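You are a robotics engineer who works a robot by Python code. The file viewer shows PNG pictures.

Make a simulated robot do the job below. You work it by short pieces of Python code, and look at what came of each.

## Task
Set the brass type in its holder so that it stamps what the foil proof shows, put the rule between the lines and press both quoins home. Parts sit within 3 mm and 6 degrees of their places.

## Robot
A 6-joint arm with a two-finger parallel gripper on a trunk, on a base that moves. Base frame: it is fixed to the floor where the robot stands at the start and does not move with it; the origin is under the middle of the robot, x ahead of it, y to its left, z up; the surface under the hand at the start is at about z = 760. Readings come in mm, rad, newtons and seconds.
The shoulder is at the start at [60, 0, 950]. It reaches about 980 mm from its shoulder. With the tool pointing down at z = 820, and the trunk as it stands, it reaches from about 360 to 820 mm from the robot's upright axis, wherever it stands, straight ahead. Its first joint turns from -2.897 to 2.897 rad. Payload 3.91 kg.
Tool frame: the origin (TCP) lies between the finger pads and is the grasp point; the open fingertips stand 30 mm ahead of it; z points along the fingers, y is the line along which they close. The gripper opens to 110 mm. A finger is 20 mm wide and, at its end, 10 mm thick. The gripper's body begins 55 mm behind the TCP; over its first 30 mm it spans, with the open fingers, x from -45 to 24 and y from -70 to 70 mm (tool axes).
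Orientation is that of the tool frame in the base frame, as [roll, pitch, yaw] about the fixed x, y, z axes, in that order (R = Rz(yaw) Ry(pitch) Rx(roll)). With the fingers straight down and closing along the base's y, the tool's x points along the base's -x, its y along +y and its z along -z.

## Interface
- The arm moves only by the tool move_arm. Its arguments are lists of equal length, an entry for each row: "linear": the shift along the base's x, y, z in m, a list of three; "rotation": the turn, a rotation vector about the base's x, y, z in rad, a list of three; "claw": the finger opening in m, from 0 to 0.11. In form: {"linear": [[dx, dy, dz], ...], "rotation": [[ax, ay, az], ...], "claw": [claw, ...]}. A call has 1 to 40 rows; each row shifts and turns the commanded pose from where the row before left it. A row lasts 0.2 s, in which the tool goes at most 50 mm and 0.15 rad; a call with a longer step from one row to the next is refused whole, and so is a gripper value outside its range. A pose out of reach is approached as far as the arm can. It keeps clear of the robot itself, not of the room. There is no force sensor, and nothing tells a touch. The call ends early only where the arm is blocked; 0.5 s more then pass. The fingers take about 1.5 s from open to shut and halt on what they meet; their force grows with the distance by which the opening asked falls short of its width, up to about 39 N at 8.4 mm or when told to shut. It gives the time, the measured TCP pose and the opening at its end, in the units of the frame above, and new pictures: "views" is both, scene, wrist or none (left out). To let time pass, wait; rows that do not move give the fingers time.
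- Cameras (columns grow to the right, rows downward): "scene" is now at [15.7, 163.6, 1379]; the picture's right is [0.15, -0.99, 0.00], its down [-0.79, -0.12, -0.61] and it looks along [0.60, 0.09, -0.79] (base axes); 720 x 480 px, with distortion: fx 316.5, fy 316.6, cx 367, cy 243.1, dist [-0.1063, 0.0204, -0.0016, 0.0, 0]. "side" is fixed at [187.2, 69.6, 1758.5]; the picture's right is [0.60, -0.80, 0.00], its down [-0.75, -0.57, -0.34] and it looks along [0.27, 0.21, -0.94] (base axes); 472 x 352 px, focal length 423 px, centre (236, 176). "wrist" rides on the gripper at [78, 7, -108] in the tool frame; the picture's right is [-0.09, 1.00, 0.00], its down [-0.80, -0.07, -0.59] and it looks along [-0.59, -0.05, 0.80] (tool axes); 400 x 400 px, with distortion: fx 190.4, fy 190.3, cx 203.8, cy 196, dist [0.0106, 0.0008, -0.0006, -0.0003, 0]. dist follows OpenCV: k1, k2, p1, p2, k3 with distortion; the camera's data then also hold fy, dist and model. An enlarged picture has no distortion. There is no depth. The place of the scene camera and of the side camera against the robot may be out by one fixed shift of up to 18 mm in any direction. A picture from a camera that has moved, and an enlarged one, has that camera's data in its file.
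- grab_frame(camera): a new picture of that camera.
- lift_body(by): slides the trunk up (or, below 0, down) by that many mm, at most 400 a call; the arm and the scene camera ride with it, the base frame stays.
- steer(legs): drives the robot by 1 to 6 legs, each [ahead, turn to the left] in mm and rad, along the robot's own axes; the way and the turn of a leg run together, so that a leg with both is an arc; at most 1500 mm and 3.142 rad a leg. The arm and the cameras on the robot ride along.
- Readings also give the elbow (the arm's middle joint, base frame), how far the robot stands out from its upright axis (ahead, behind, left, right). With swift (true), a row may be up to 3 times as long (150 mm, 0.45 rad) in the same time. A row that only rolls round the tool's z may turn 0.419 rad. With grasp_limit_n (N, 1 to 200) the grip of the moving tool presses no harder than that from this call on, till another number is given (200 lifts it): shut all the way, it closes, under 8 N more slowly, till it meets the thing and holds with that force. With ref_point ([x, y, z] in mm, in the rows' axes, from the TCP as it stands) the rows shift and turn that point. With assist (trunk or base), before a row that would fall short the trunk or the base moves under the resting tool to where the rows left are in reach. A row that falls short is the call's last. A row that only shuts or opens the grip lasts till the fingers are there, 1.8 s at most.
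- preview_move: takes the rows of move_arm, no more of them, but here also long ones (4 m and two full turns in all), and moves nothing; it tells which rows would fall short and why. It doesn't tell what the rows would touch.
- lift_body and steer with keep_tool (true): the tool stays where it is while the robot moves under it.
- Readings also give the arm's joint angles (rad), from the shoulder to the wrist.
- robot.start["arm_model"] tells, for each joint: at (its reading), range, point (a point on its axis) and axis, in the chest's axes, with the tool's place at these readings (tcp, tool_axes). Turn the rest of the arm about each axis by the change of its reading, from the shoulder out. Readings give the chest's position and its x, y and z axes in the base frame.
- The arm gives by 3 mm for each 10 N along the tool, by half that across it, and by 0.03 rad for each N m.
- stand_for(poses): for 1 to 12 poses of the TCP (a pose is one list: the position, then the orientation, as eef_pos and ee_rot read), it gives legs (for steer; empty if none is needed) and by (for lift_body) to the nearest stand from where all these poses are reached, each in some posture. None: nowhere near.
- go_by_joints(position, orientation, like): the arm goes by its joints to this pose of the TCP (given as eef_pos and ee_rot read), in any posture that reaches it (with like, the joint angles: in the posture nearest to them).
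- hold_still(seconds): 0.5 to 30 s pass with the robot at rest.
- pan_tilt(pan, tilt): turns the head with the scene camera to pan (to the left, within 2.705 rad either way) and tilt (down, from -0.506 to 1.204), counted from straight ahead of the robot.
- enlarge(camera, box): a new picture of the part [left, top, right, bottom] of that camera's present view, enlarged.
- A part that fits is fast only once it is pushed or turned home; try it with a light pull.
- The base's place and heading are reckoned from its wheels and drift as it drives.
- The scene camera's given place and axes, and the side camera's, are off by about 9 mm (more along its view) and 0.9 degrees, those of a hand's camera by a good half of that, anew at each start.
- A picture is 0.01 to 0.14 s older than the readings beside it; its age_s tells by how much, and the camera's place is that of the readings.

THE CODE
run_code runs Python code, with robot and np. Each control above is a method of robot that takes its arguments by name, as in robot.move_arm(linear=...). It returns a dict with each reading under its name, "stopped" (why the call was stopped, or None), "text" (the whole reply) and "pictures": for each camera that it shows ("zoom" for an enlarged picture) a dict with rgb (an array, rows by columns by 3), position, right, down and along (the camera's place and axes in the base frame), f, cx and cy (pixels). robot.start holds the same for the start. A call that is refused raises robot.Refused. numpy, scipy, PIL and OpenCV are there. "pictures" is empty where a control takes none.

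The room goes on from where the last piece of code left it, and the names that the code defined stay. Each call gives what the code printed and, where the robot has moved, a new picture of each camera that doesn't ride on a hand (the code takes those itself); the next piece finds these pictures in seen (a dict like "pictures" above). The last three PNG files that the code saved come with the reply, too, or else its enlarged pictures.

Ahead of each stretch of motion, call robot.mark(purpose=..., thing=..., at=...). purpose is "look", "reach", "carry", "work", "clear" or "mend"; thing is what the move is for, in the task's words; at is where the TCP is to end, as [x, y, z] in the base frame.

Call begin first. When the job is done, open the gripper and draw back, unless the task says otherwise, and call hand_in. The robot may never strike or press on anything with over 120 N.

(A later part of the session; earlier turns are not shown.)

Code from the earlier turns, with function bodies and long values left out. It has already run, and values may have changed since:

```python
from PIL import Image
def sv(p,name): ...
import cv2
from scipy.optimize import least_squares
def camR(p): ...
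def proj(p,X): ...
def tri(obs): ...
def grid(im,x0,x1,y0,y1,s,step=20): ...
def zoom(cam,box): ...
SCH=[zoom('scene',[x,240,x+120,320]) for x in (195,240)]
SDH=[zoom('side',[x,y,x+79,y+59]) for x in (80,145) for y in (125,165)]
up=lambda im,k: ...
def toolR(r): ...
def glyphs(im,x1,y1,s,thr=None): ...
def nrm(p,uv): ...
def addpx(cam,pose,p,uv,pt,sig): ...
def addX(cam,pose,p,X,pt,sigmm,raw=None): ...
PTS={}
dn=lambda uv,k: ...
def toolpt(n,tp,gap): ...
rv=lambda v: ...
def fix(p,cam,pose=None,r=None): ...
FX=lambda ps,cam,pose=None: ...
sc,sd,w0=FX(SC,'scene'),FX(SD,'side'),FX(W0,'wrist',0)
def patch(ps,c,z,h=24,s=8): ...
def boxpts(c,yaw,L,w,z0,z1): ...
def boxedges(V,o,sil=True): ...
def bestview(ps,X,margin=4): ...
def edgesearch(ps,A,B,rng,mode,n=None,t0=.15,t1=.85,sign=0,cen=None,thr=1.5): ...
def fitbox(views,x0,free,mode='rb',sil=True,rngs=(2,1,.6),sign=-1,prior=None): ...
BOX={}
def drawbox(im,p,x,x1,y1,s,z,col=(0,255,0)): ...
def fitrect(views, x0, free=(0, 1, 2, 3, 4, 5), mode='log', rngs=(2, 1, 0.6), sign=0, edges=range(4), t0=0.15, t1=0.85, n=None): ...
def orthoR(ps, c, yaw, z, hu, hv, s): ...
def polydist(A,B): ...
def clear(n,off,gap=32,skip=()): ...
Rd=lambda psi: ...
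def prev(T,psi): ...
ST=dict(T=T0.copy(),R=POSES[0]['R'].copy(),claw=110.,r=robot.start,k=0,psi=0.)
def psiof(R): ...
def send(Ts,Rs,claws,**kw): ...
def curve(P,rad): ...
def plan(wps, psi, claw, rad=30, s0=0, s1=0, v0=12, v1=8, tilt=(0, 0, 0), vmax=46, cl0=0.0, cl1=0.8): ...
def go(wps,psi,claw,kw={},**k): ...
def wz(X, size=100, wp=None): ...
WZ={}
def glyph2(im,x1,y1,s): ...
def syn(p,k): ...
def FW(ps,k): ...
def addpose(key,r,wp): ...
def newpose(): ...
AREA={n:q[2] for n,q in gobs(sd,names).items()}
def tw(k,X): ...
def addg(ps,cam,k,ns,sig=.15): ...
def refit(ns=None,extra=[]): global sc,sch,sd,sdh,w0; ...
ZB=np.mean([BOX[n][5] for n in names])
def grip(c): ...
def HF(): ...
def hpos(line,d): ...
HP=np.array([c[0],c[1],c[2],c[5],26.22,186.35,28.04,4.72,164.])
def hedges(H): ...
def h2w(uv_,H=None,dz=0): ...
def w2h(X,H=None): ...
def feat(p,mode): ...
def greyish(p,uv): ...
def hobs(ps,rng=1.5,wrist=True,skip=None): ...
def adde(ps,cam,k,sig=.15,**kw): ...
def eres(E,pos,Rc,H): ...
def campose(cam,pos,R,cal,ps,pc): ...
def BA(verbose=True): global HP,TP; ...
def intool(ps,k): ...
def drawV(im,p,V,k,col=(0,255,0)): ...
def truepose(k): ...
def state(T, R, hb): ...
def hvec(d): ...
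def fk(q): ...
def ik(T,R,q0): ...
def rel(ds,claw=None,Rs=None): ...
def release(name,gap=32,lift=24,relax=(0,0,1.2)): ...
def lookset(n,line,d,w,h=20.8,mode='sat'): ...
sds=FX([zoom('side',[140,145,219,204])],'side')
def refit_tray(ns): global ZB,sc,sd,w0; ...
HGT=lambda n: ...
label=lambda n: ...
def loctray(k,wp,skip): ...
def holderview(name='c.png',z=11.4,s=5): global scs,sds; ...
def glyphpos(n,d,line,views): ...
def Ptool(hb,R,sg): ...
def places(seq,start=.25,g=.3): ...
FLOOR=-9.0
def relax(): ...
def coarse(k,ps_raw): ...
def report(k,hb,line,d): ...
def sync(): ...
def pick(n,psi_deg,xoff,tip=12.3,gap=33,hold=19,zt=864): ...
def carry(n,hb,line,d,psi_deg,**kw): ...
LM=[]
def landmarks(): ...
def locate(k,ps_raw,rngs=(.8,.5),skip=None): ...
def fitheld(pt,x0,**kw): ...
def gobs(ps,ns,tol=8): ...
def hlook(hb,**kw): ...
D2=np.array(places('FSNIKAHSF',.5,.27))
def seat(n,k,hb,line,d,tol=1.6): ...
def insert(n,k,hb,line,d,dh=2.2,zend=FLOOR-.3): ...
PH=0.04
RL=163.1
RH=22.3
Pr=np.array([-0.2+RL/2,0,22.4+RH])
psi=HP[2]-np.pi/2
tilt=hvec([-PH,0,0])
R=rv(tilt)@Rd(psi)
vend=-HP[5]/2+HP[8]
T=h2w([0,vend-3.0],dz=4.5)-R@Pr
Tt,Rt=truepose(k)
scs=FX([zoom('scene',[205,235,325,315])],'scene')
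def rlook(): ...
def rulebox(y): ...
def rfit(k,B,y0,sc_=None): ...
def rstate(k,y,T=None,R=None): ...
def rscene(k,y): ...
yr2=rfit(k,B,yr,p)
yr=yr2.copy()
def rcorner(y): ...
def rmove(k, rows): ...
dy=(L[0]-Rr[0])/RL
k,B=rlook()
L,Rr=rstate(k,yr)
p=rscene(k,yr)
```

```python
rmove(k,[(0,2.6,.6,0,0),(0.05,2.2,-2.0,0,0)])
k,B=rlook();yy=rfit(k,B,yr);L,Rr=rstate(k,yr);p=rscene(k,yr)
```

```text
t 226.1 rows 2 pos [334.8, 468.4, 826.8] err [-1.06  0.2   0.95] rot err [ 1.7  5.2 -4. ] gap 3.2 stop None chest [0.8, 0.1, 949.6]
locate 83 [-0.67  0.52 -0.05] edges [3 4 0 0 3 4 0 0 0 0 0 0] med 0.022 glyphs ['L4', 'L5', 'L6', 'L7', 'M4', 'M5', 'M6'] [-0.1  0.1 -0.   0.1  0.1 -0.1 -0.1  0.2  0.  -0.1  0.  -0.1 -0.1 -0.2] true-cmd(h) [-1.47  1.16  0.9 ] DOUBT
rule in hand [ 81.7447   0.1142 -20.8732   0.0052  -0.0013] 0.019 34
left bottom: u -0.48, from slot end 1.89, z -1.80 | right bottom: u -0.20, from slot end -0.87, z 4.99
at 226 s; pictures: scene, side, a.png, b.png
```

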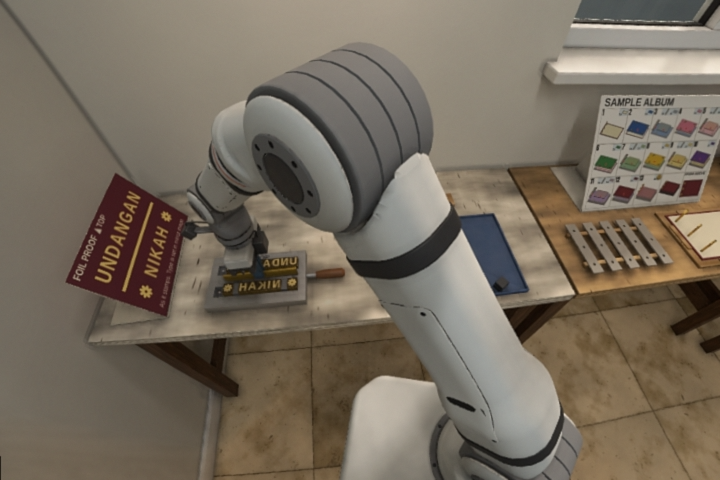

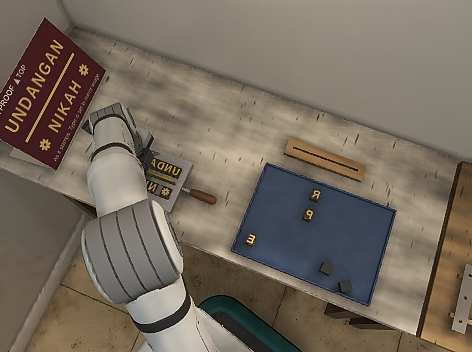

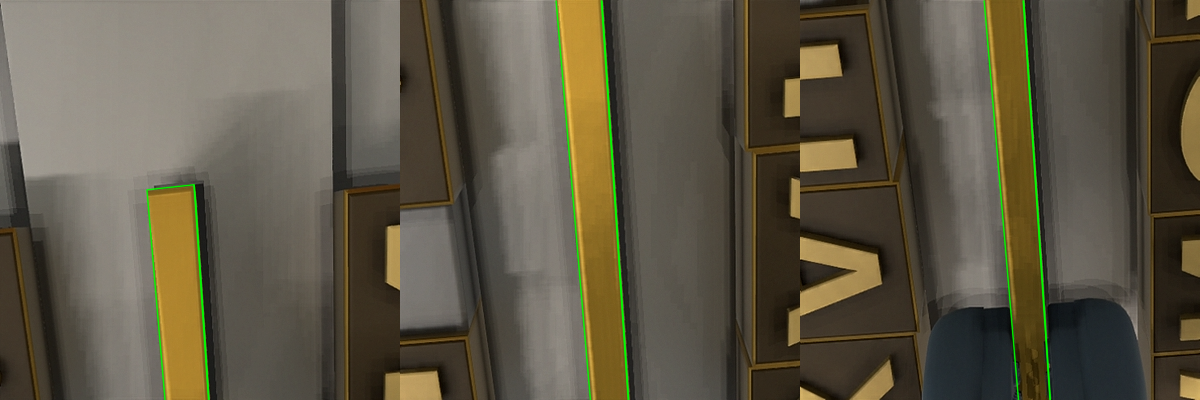

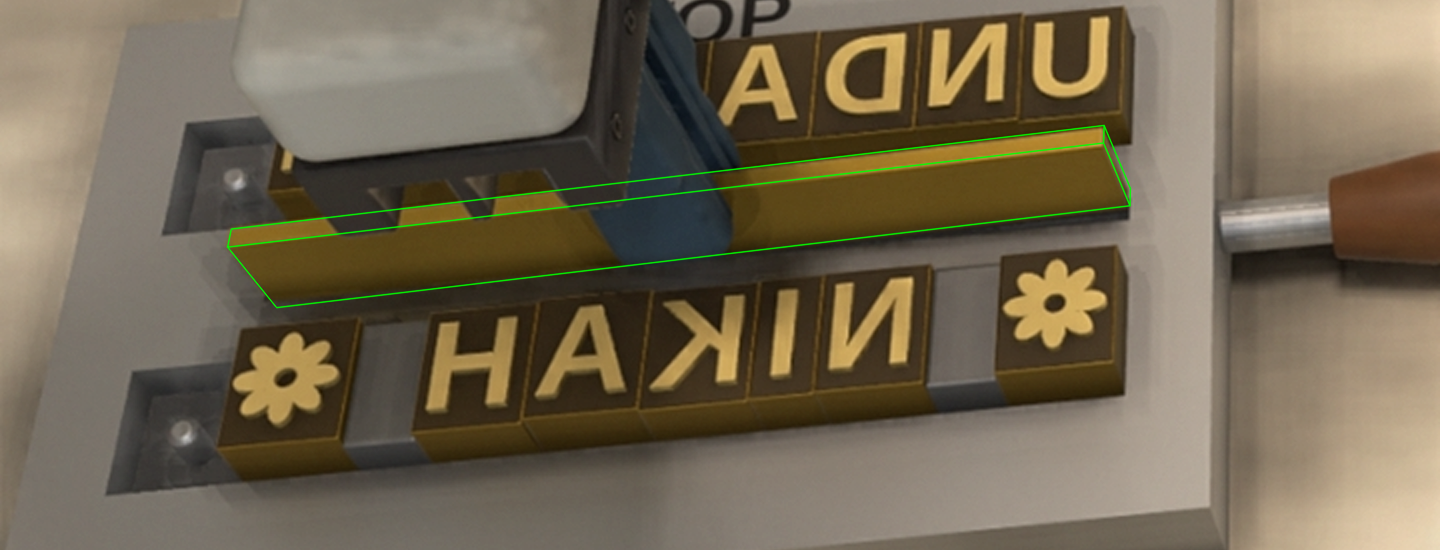

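```python
dp=(Rr[2]-L[2])/RL
rmove(k,[(-.1,.4,-2.3,0,0),(0,-.3,-2.5,dp*.3,0),(0,-.3,-2.5,dp*.7,0),(0,-.2,-2.7,dp,0),(0,.2,-4.0,dp,0)])
k,B=rlook();yy=rfit(k,B,yr);L,Rr=rstate(k,yr);p=rscene(k,yr)
```

```text
t 227.4 rows 5 pos [334.0, 467.6, 821.3] err [-2.36 -0.56  1.01] rot err [ 3.2  4.9 -6.8] gap 3.2 stop None chest [0.4, -0.1, 949.7]
locate 84 [1.1  0.46 0.72] edges [3 4 0 0 3 4 0 0 0 0 0 0] med 0.013 glyphs ['L4', 'L5', 'L6', 'L7', 'M4', 'M5', 'M6'] [-0.   0.1  0.   0.1  0.   0.   0.  -0.   0.  -0.   0.  -0.  -0.  -0.1] true-cmd(h) [-1.24  0.23  1.73] DOUBT
rule in hand [ 81.6814   0.0506 -20.6942   0.0044  -0.0008] 0.021 34
left bottom: u 0.39, from slot end 1.13, z -3.17 | right bottom: u 0.22, from slot end -0.25, z -3.16
at 227 s; pictures: scene, side, a.png, b.png
```

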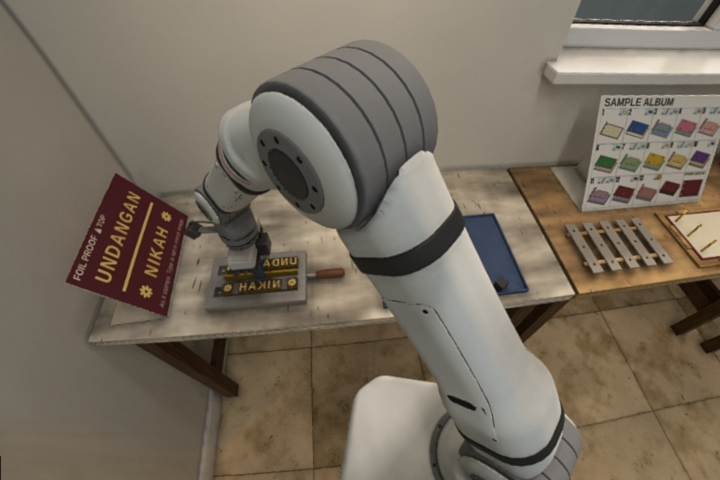

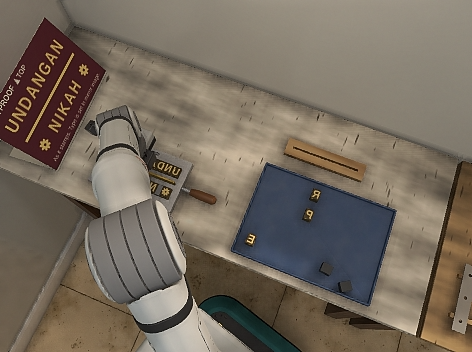

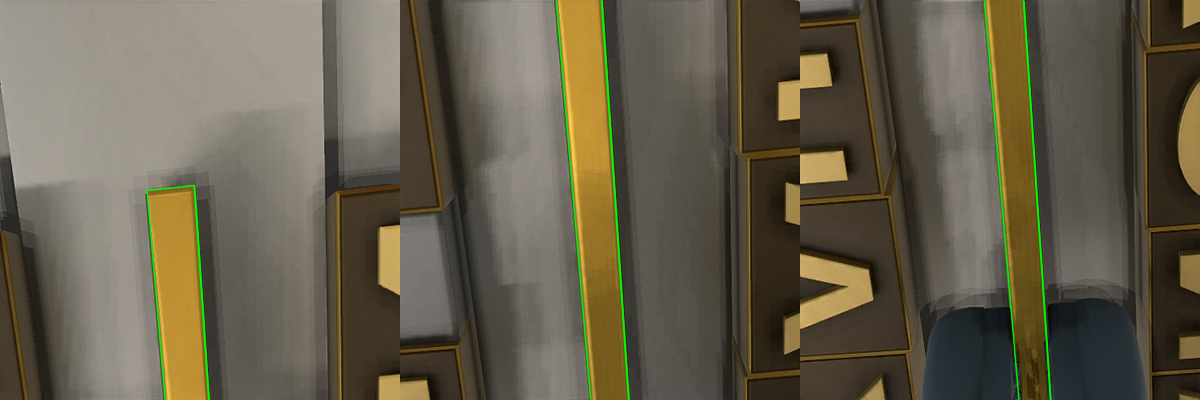

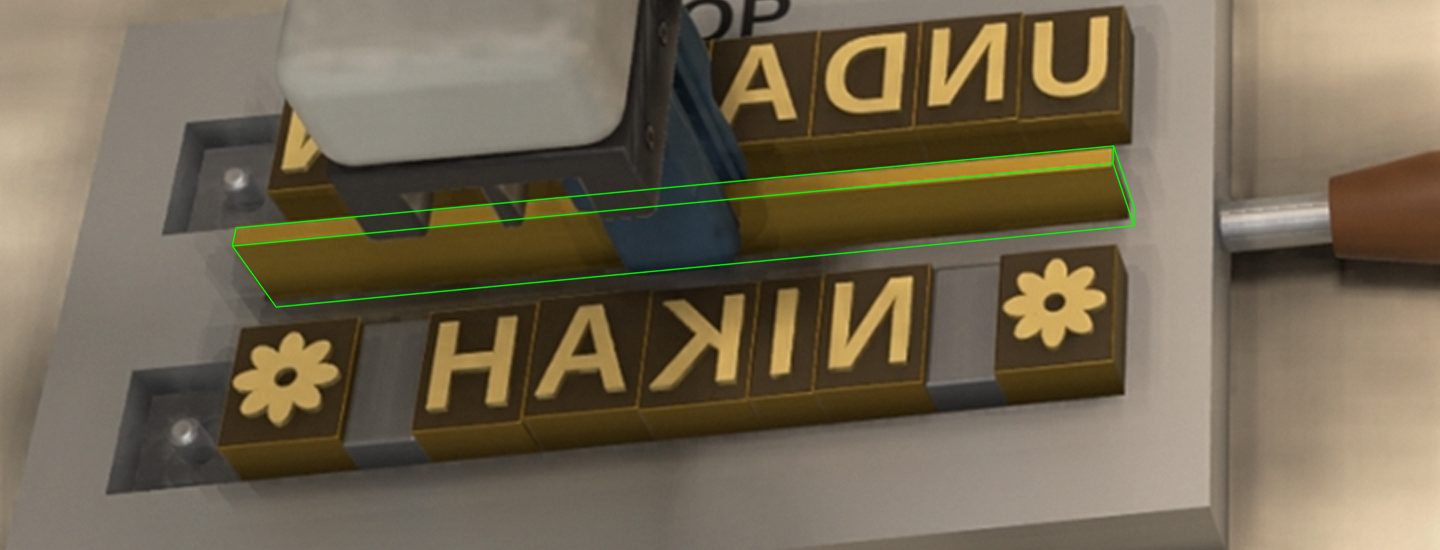

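```python
rmove(k,[(0.05,.6,-6.5,0,0),(0.05,.6,-9.4,0,0)])
k,B=rlook();yy=rfit(k,B,yr);L,Rr=rstate(k,yr);p=rscene(k,yr);print(w2h(truepose(k)[0]+truepose(k)[1]@[0,0,30]))
```

```text
t 228.0 rows 2 pos [335.6, 469.3, 816.4] err [-0.29  0.72  2.34] rot err [-1.4  2.6 -3.8] gap 3.2 stop None chest [0.4, -0.1, 949.7]
locate 85 [-0.52 -1.27  0.62] edges [2 5 0 0 3 3 0 0 0 0 0 0] med 0.02 glyphs ['L4', 'L5', 'L6', 'L7', 'M4', 'M5', 'M6'] [-0.2  0.2 -0.1  0.1 -0.   0.1  0.   0.  -0.  -0.1 -0.1 -0.1 -0.1 -0.1] true-cmd(h) [-0.93 -0.31  2.96] DOUBT
rule in hand [ 81.5104  -0.0745 -17.6787   0.0044  -0.0004] 0.022 34
left bottom: u 0.40, from slot end 1.35, z -8.55 | right bottom: u 0.45, from slot end -0.47, z -7.78
[  0.565  -11.9477   4.9115]
at 228 s; pictures: scene, side, a.png, b.png
```

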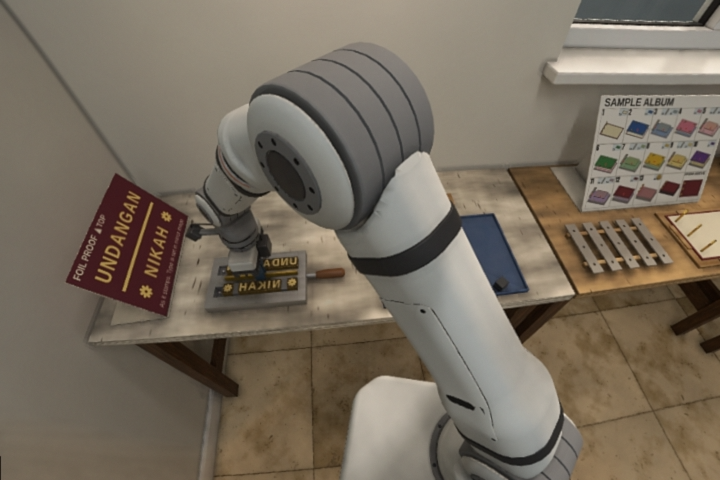

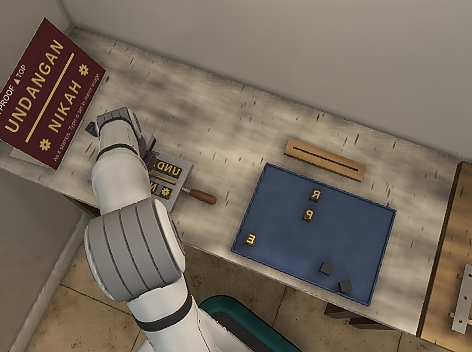

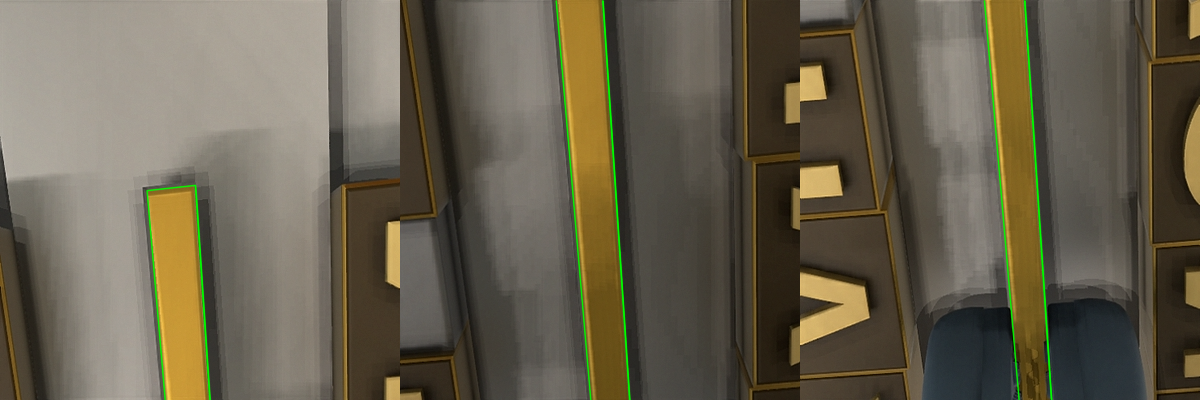

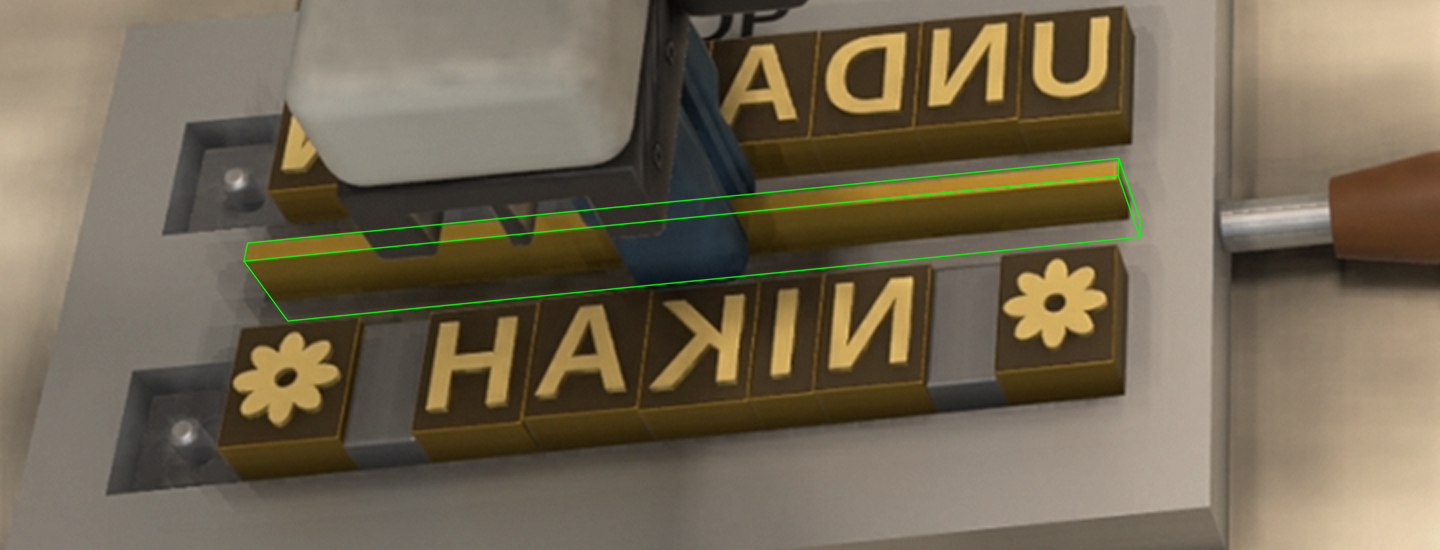

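```python
release('rule',gap=7.5,relax=(0.3,0,1.6),lift=26)
ims=[]
for kk,uu in((35,1),(36,1),(76,-1),(77,-1)):
    ims.append(orthoR(FW(WZ[kk],kk),h2w([uu*HP[6],82])[:2],HP[2],HP[3]-2,10,10,16))
row2=[orthoR(ps,h2w([uu*HP[6],82])[:2],HP[2],HP[3]-2,10,10,16) for ps in(FX(SCH,'scene'),FX(SDH,'side')) for uu in(1,-1)]
Image.fromarray(np.clip(np.vstack([np.hstack(ims),np.hstack(row2)])*1.3,0,255).astype(np.uint8)).save('a.png')
Qs=FX([zoom('scene',[430,240,550,320])],'scene');Qd=FX([zoom('side',[298,250,377,309])],'side')
rows=[]
for n in('Q1','Q2'):
    x=BOX[n];print(n,x,x[6]-ZB)
    rows.append(np.hstack([orthoR(ps,x[:2],x[2],ZB+9,22,22,8) for ps in(Qs,Qd,w0)]))
Image.fromarray(np.clip(np.vstack(rows)*2.4,0,255).astype(np.uint8)).save('b.png')
```

```text
t 229.4 rows 4 pos [336.0, 468.1, 843.9] err [-0.18 -0.56  2.24] rot err [-1.4  2.6 -3.8] gap 8.2 stop None chest [0.6, -0.1, 949.6]
Q1 [408.5499  -6.3301   1.7309  23.2886  20.0466 765.439  785.4806] 19.266427418882586
Q2 [402.1326 -60.4281  -0.7559  23.5446  19.9127 765.439  785.1549] 18.940787319595756
at 229 s; pictures: scene, side, a.png, b.png
```

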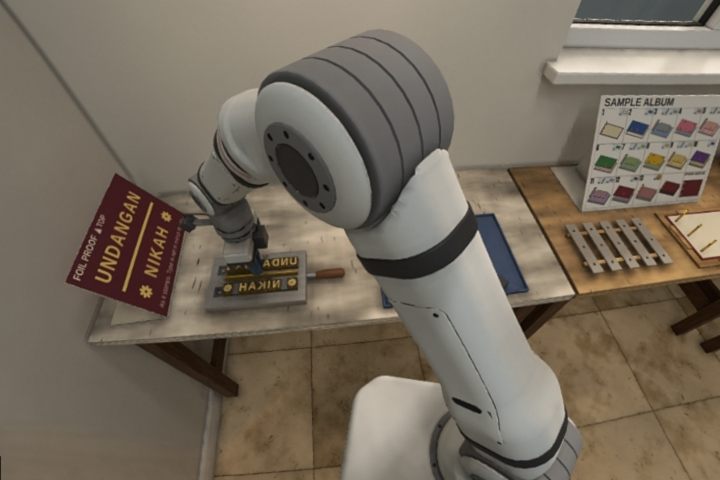

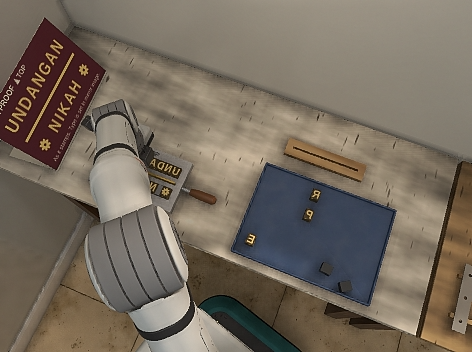

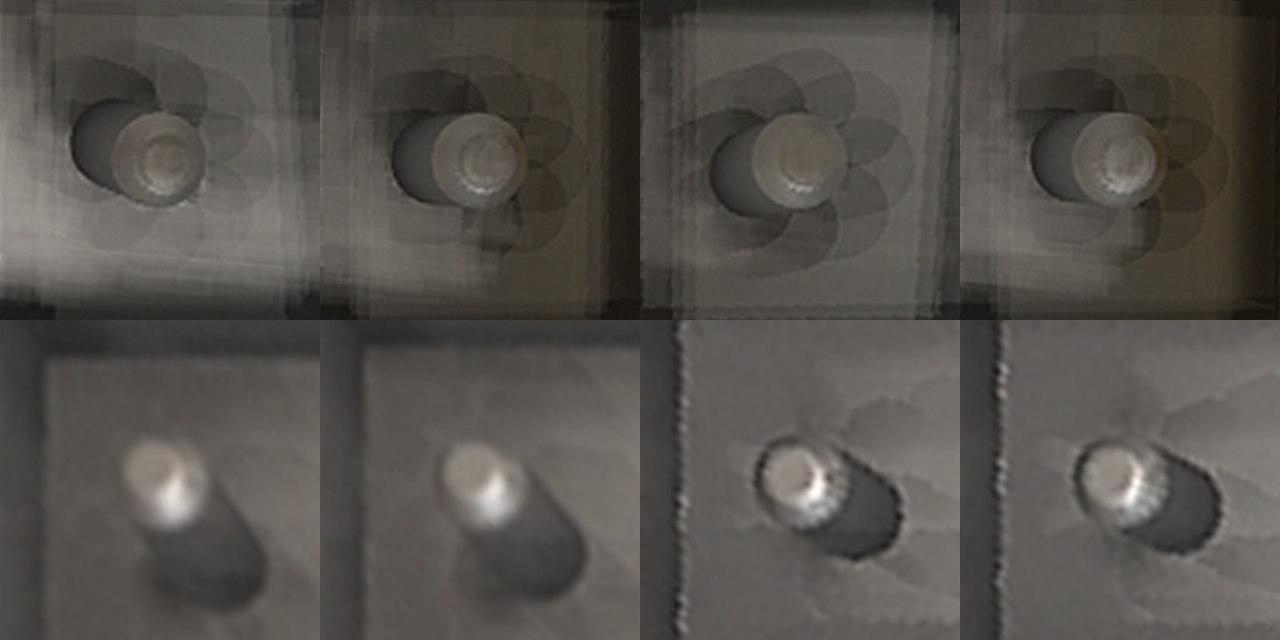

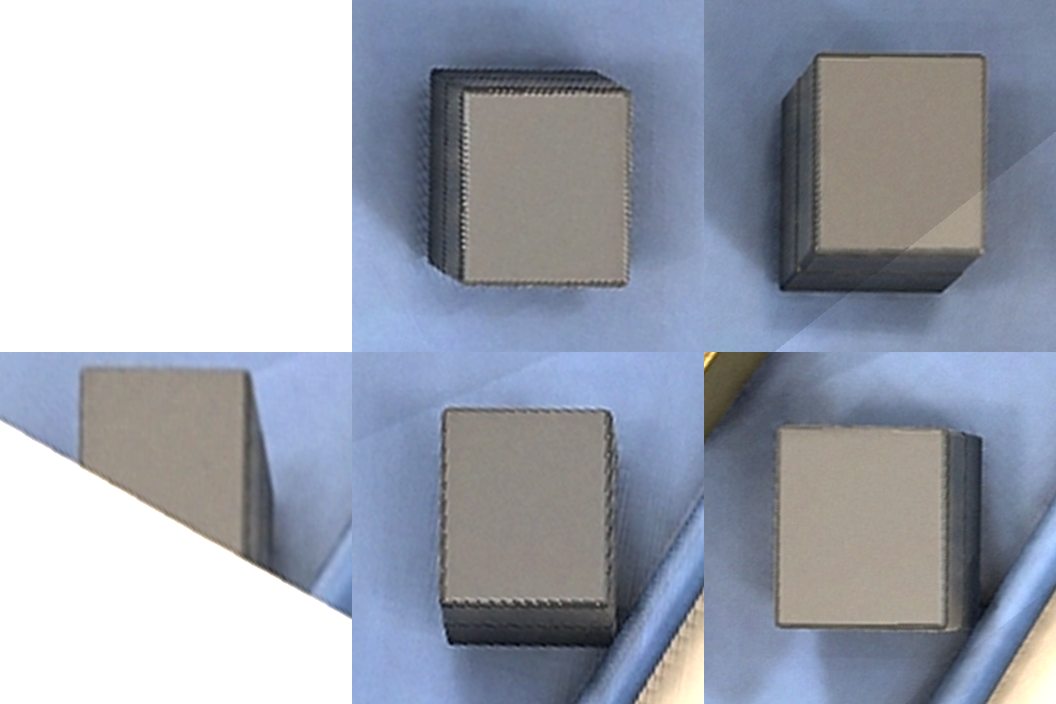

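```python
for n in('Q1','Q2'):
    x=BOX[n].copy();x[5]=ZB
    y,e,m=fitbox([sd,sc,w0],x,range(7),rngs=(1.2,.6));print(n,y.round(2),e,m,'height',y[6]-y[5])
x=BOX['Q1'];ims=[]
for ps in(sc,w0):
    p=bestview(ps,np.r_[x[:2],ZB+10]);V=boxpts(x[:2],x[2],23.6,20.2,ZB,ZB+19.2);im=np.clip(up(p['rgb'],5)*2.4,0,255).astype(np.uint8);drawV(im,p,V,5)
    c=(proj(p,V).mean(0)*5).astype(int);im=cv2.copyMakeBorder(im,300,300,300,300,0);ims.append(im[c[1]:c[1]+600,c[0]:c[0]+600])
Image.fromarray(np.hstack(ims)).save('a.png')
def pickq(n,psi_deg,xoff,tip=11.8,gap=33,zt=864):
    x=BOX[n];psi=x[2]+np.pi/2+np.pi*np.round((np.radians(psi_deg)-x[2]-np.pi/2)/np.pi);R=Rd(psi)
    T=np.r_[x[:2],ZB+tip+30]-R[:,0]*xoff
    robot.mark(purpose='reach',thing='quoin',at=[float(t) for t in T])
    go([np.r_[ST['T'][:2],zt],np.r_[T[:2],zt],np.r_[T[:2],ZB+19.2+7+30]],psi,gap,s0=5,s1=12,v0=18,v1=5)
    k,wp=newpose();loctray(k,wp,None);Z=[zoom('wrist',[170,115,247,192])];ps=FW(Z,k)
    y,e,m=fitrect([ps],[x[0],x[1],x[2],23.5,20.0,ZB+19.2],free=(0,1),rngs=(2.5,1,.5),mode='rb',sign=-1,edges=range(4))
    yb,e,m=fitbox([ps],np.r_[y[:3],23.6,20.2,ZB,ZB+19.2],(0,1),rngs=(1.2,.6));print('seen at',(yb[:2]-x[:2]).round(2),e,m)
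    im=np.clip(up(Z[0]['rgb'],1.5)*2,0,255).astype(np.uint8);drawV(im,ps[0],boxpts(yb[:2],*yb[2:]),1.5);Image.fromarray(im).save('b.png')
    e=truepose(k)[0]-ST['T']-np.r_[yb[:2]-x[:2],0];print('err',e)
    return T,R,e
T,R,e=pickq('Q1',9,-.8);holderview()
```

```text
Q1 [408.53  -6.35   1.72  23.93  20.57 766.07 786.32] 0.10006987162239504 145 height 20.25396053705572
Q2 [402.15 -60.2   -0.78  24.79  20.7  766.96 785.32] 0.05732129142928372 125 height 18.360017084202127
t 233.0 rows 15 pos [407.3, -7.8, 823.8] err [-0.46 -1.34  1.39] rot err [ 2.9 -1.6 -4.5] gap 33.1 stop None chest [0.8, -0.1, 949.6]
seen at [ 1.93 -0.26] 0.07088076232726116 25
err [-2.3933 -1.0818  1.3858]
at 233 s; pictures: scene, side, a.png, b.png, c.png
```

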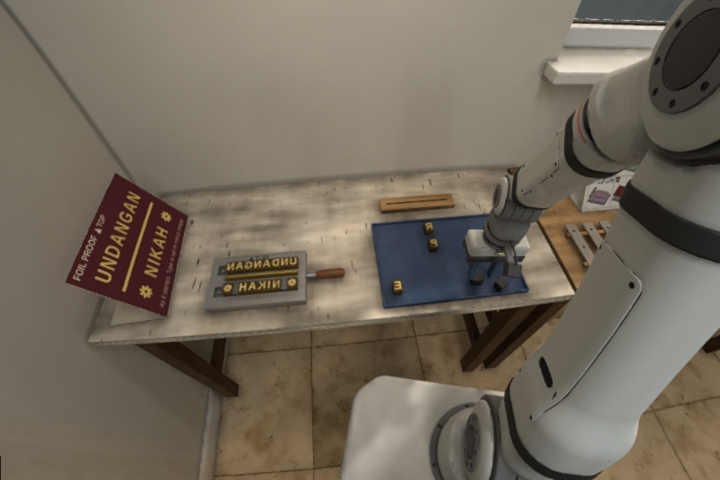

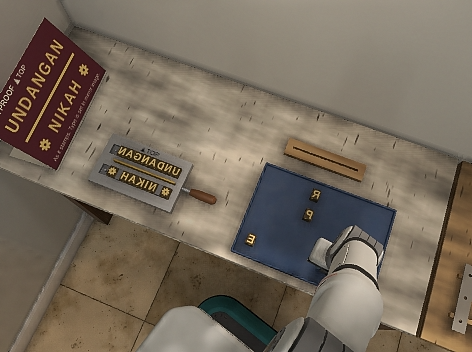

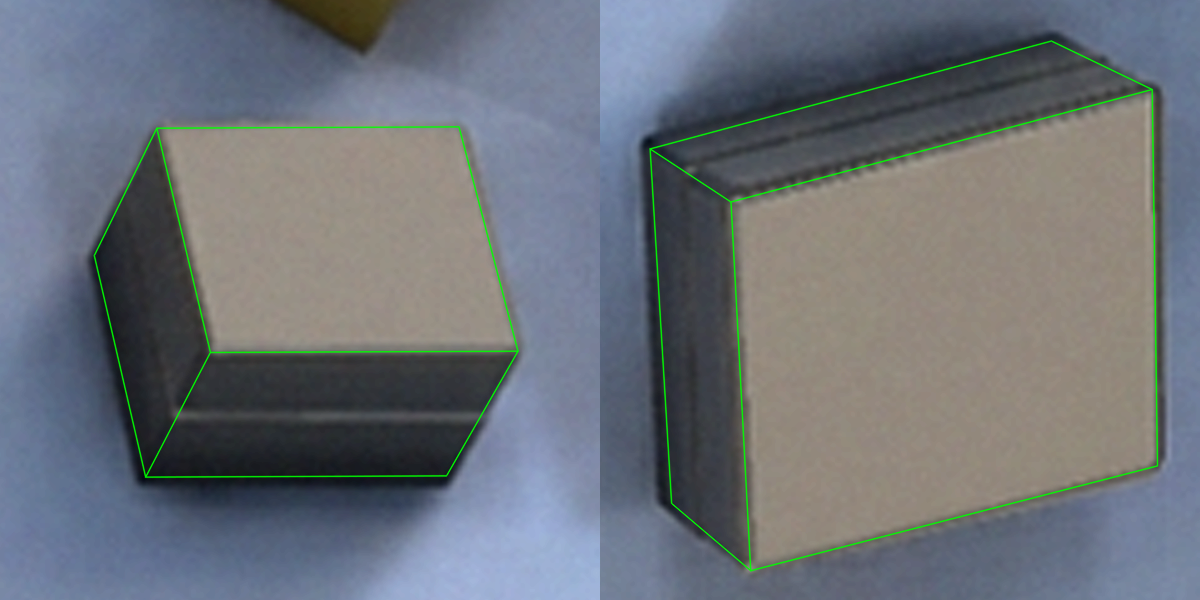

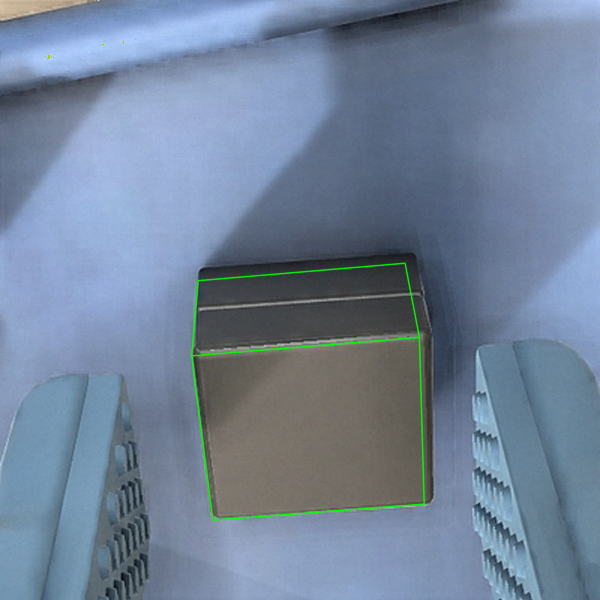

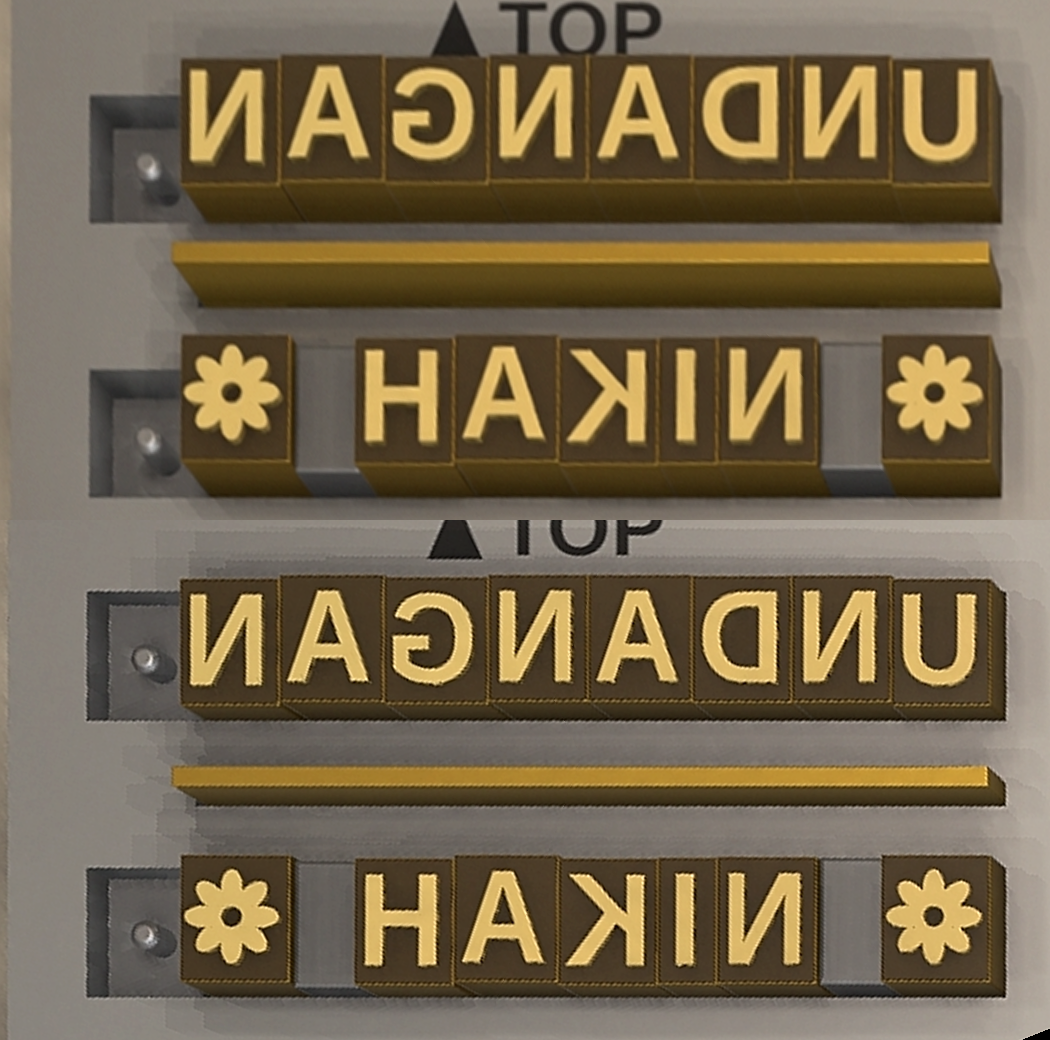

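```python
k=ST['k'];Z=[zoom('wrist',[170,115,247,192])];ps=FW(Z,k);x=BOX['Q1']
yb,e_,m=fitbox([ps],np.r_[x[0]+1.3,x[1]+.3,x[2],24.7,20.8,ZB,ZB+20],(0,1,3,4),rngs=(1.2,.6),mode='rb');print(yb,e_,m)
e=truepose(k)[0]-ST['T']-np.r_[yb[:2]-x[:2],0];print(e)
T1=T-e*[.85,.85,.6];send([T1+[0,0,8],T1+[0,0,2.5],T1,T1],[R]*4,[33,33,33,0])
k,wp=newpose();Tt,Rt=truepose(k);b=Rt.T@(np.r_[x[:2],ZB]-Tt);print(b)
B=zoom('wrist',[175,138,242,205]);pt=intool(FW([B],k),k)
hb=np.array([b[0],0,np.pi/2,24.7,20.8,-b[2],-b[2]+20])
h2,e_,m=fitbox([pt],hb,(0,1,3,4),rngs=(1.5,.6),mode='rb');print(h2,e_,m)
im=np.clip(up(B['rgb'],2.5)*1.8,0,255).astype(np.uint8);drawV(im,pt[0],boxpts(h2[:2],*h2[2:]),2.5);Image.fromarray(im).save('b.png')
```

```text
[409.5939  -6.0313   1.7309  24.635   20.8179 766.2142 786.2142] 0.0740453267667264 50
[-1.5042 -1.6411  1.3858]
t 234.6 rows 4 pos [408.6, -4.6, 807.9] err [-0.44  0.46  0.72] rot err [ 2.6  0.4 -4.5] gap 23.5 stop None chest [0.7, -0.1, 949.6]
[ 0.3223 -1.8301 41.6804]
[  0.1487  -0.1039   1.5708  24.1898  20.8128 -41.6804 -21.6804] 0.08768363493699305 50
at 235 s; pictures: scene, side, b.png
```

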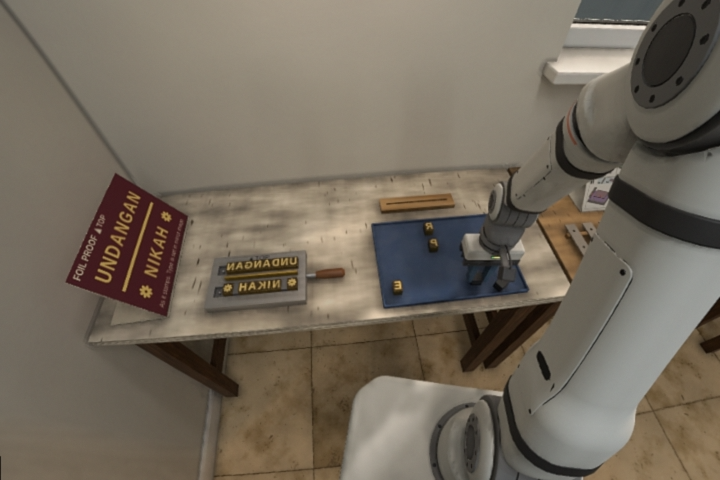

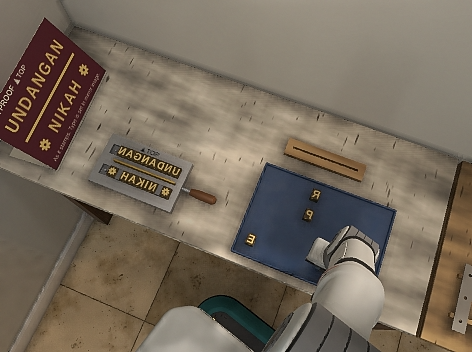

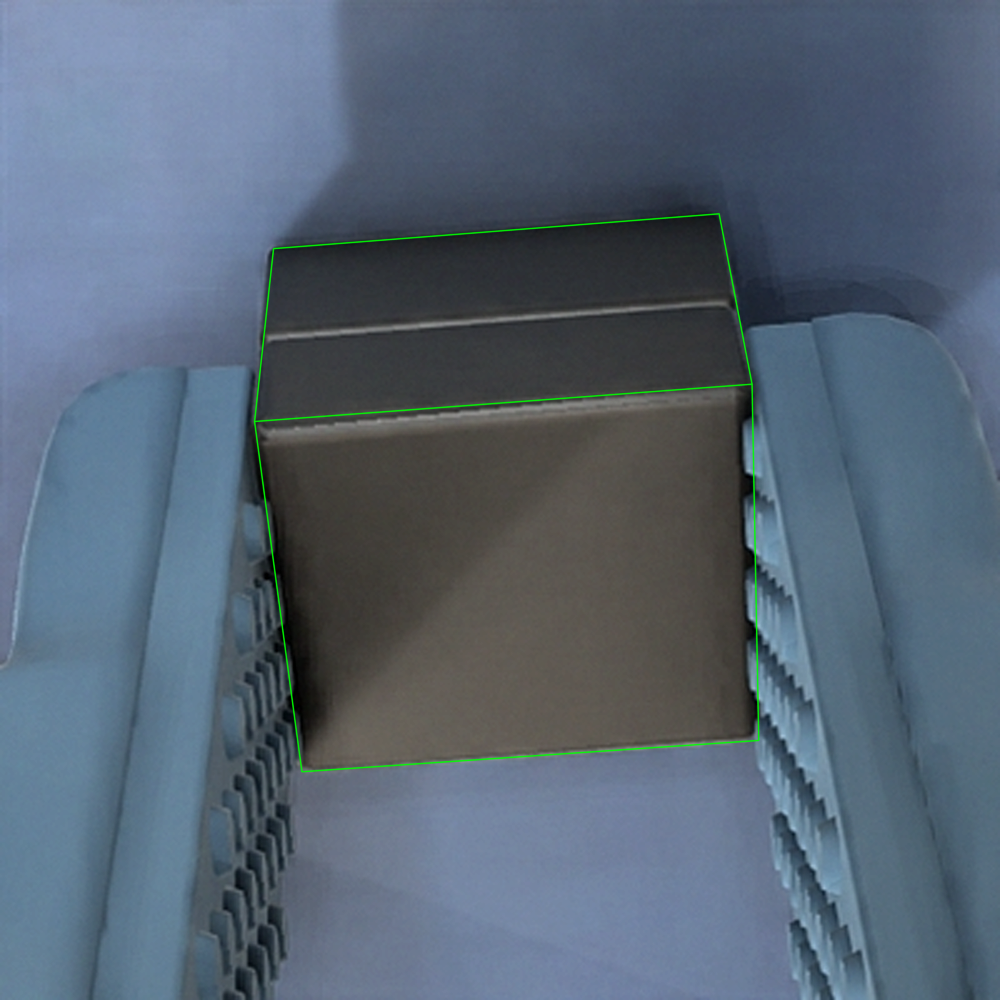

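```python
hb=np.array([0.15,0,np.pi/2,24.3,20.8,-41.7,-22.1]);VP=82.0
def qlook(hb,sg,fit=False):
    k,h2,s,a=hlook(hb,fit=False,skip=lambda i,X:i in(8,9,11))
    print('quoin: u off %.2f v off %.2f z %.2f'%(s[0]-sg*HP[6],s[1]-VP,s[2]),'turn',(a*1e3).round(1));return k,s-[sg*HP[6],VP,0],a
def qcarry(hb,sg):
    psi=HP[2]-np.pi/2;R=Rd(psi);T=h2w([sg*HP[6],VP+1.0],dz=4)-R@np.array([hb[0],0,-hb[5]])
    robot.mark(purpose='carry',thing='quoin',at=[float(t) for t in h2w([sg*HP[6],VP],dz=FLOOR-hb[5])])
    go([np.r_[ST['T'][:2],868],np.r_[T[:2]+hvec([0,4,0])[:2],868],T],psi,0,s0=18,s1=22,v0=10,v1=4)
    return qlook(hb,sg)
k,s,a=qcarry(hb,1)
```

```text
t 238.6 rows 18 pos [336.9, 565.3, 830.0] err [ 0.51 -1.39  2.19] rot err [ 7.7  5.8 -1.4] gap 23.3 stop None chest [0.6, -0.1, 949.7]
locate 88 [ 0.03  0.24 -0.75] edges [1 1 0 8 3 5 0 8 0 0 0 0] med 0.056 glyphs ['L6', 'M6'] [0.1 0.1 0.  0. ] true-cmd(h) [ 0.21 -1.25  1.44] DOUBT
quoin: u off 0.06 v off 0.02 z 5.44 turn [ 6.7  3.8 -1.8]
at 239 s; pictures: scene, side, a.png
```

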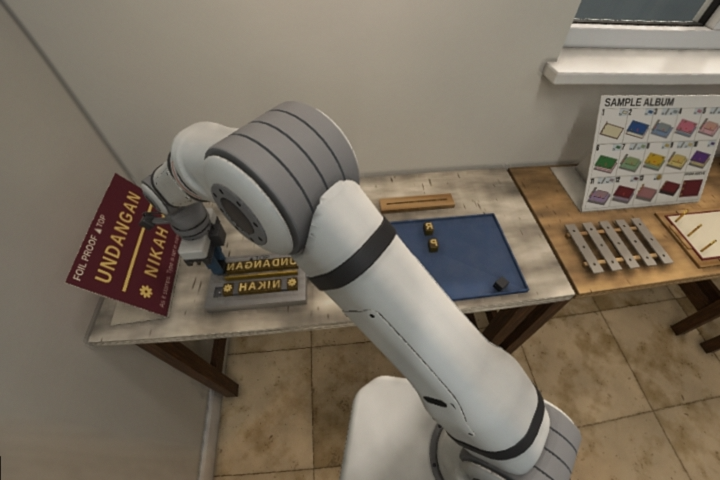

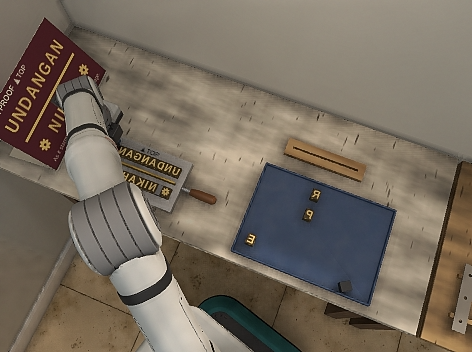

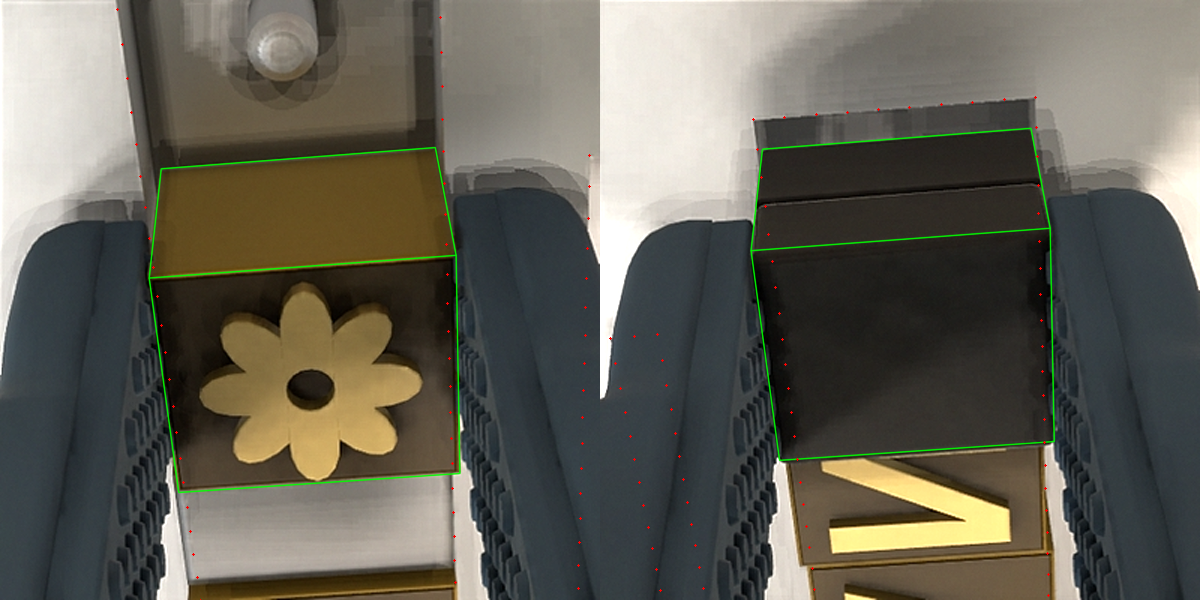

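```python
rel([[-s[0],-s[1]-.45,-s[2]+1],[-s[0],-s[1]-.45,-s[2]-1.2],[-s[0],-s[1]-.45,-s[2]-3.5]])
k,s,a=qlook(hb,1)
```

```text
t 239.4 rows 3 pos [336.0, 565.3, 824.7] err [-0.46 -0.92  5.83] rot err [ 7.2  7.8 -1.4] gap 23.3 stop None chest [0.4, -0.5, 949.8]
locate 89 [0.13 0.2  0.02] edges [1 1 0 2 2 4 0 8 0 0 0 0] med 0.039 glyphs ['L5', 'L6', 'M6'] [0.  0.4 0.  0.1 0.  0. ] true-cmd(h) [-0.51 -0.6   5.85] DOUBT
quoin: u off -0.77 v off 0.20 z 0.91 turn [ 6.6  4.8 -1.5]
at 239 s; pictures: scene, side, a.png
```

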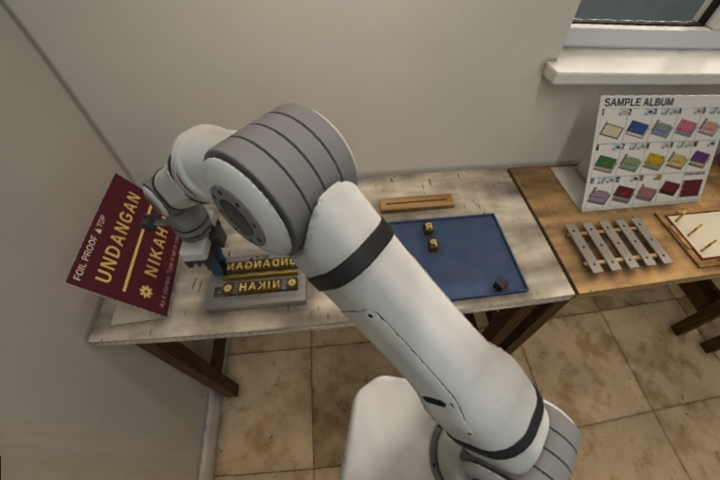

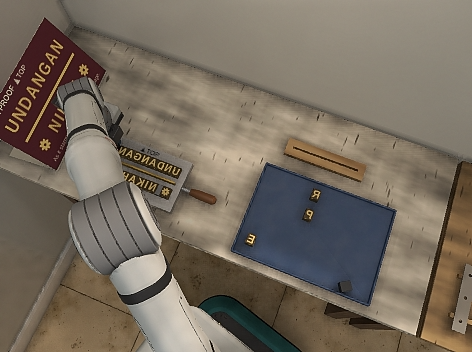

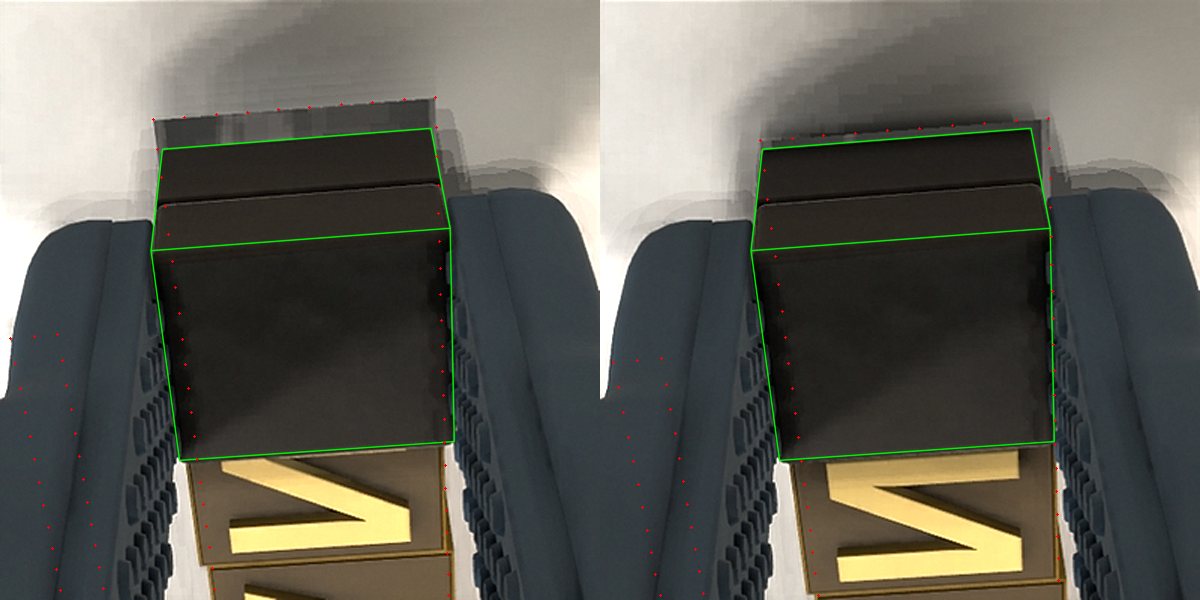

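```python
robot.mark(purpose='mend',thing='quoin',at=[float(t) for t in h2w([HP[6],VP],dz=-2-hb[5])])
rel([[.4,0,3.8],[.9,-.1,3.4],[.9,-.1,1.8]])
k,s,a=qlook(hb,1)
```

```text
t 240.2 rows 3 pos [335.7, 565.7, 823.3] err [-1.66 -0.66  2.63] rot err [ 7.7  5.8 -1.4] gap 23.3 stop None chest [0.7, -0.1, 949.6]
locate 90 [ 0.49  0.3  -0.68] edges [0 1 0 0 3 4 0 8 0 0 0 0] med 0.054 glyphs ['M6'] [0.  0.1] true-cmd(h) [-1.23 -0.04  1.95] DOUBT
quoin: u off -0.53 v off 0.71 z -1.19 turn [ 7.6  3.6 -1.5]
at 240 s; pictures: scene, side, a.png
```

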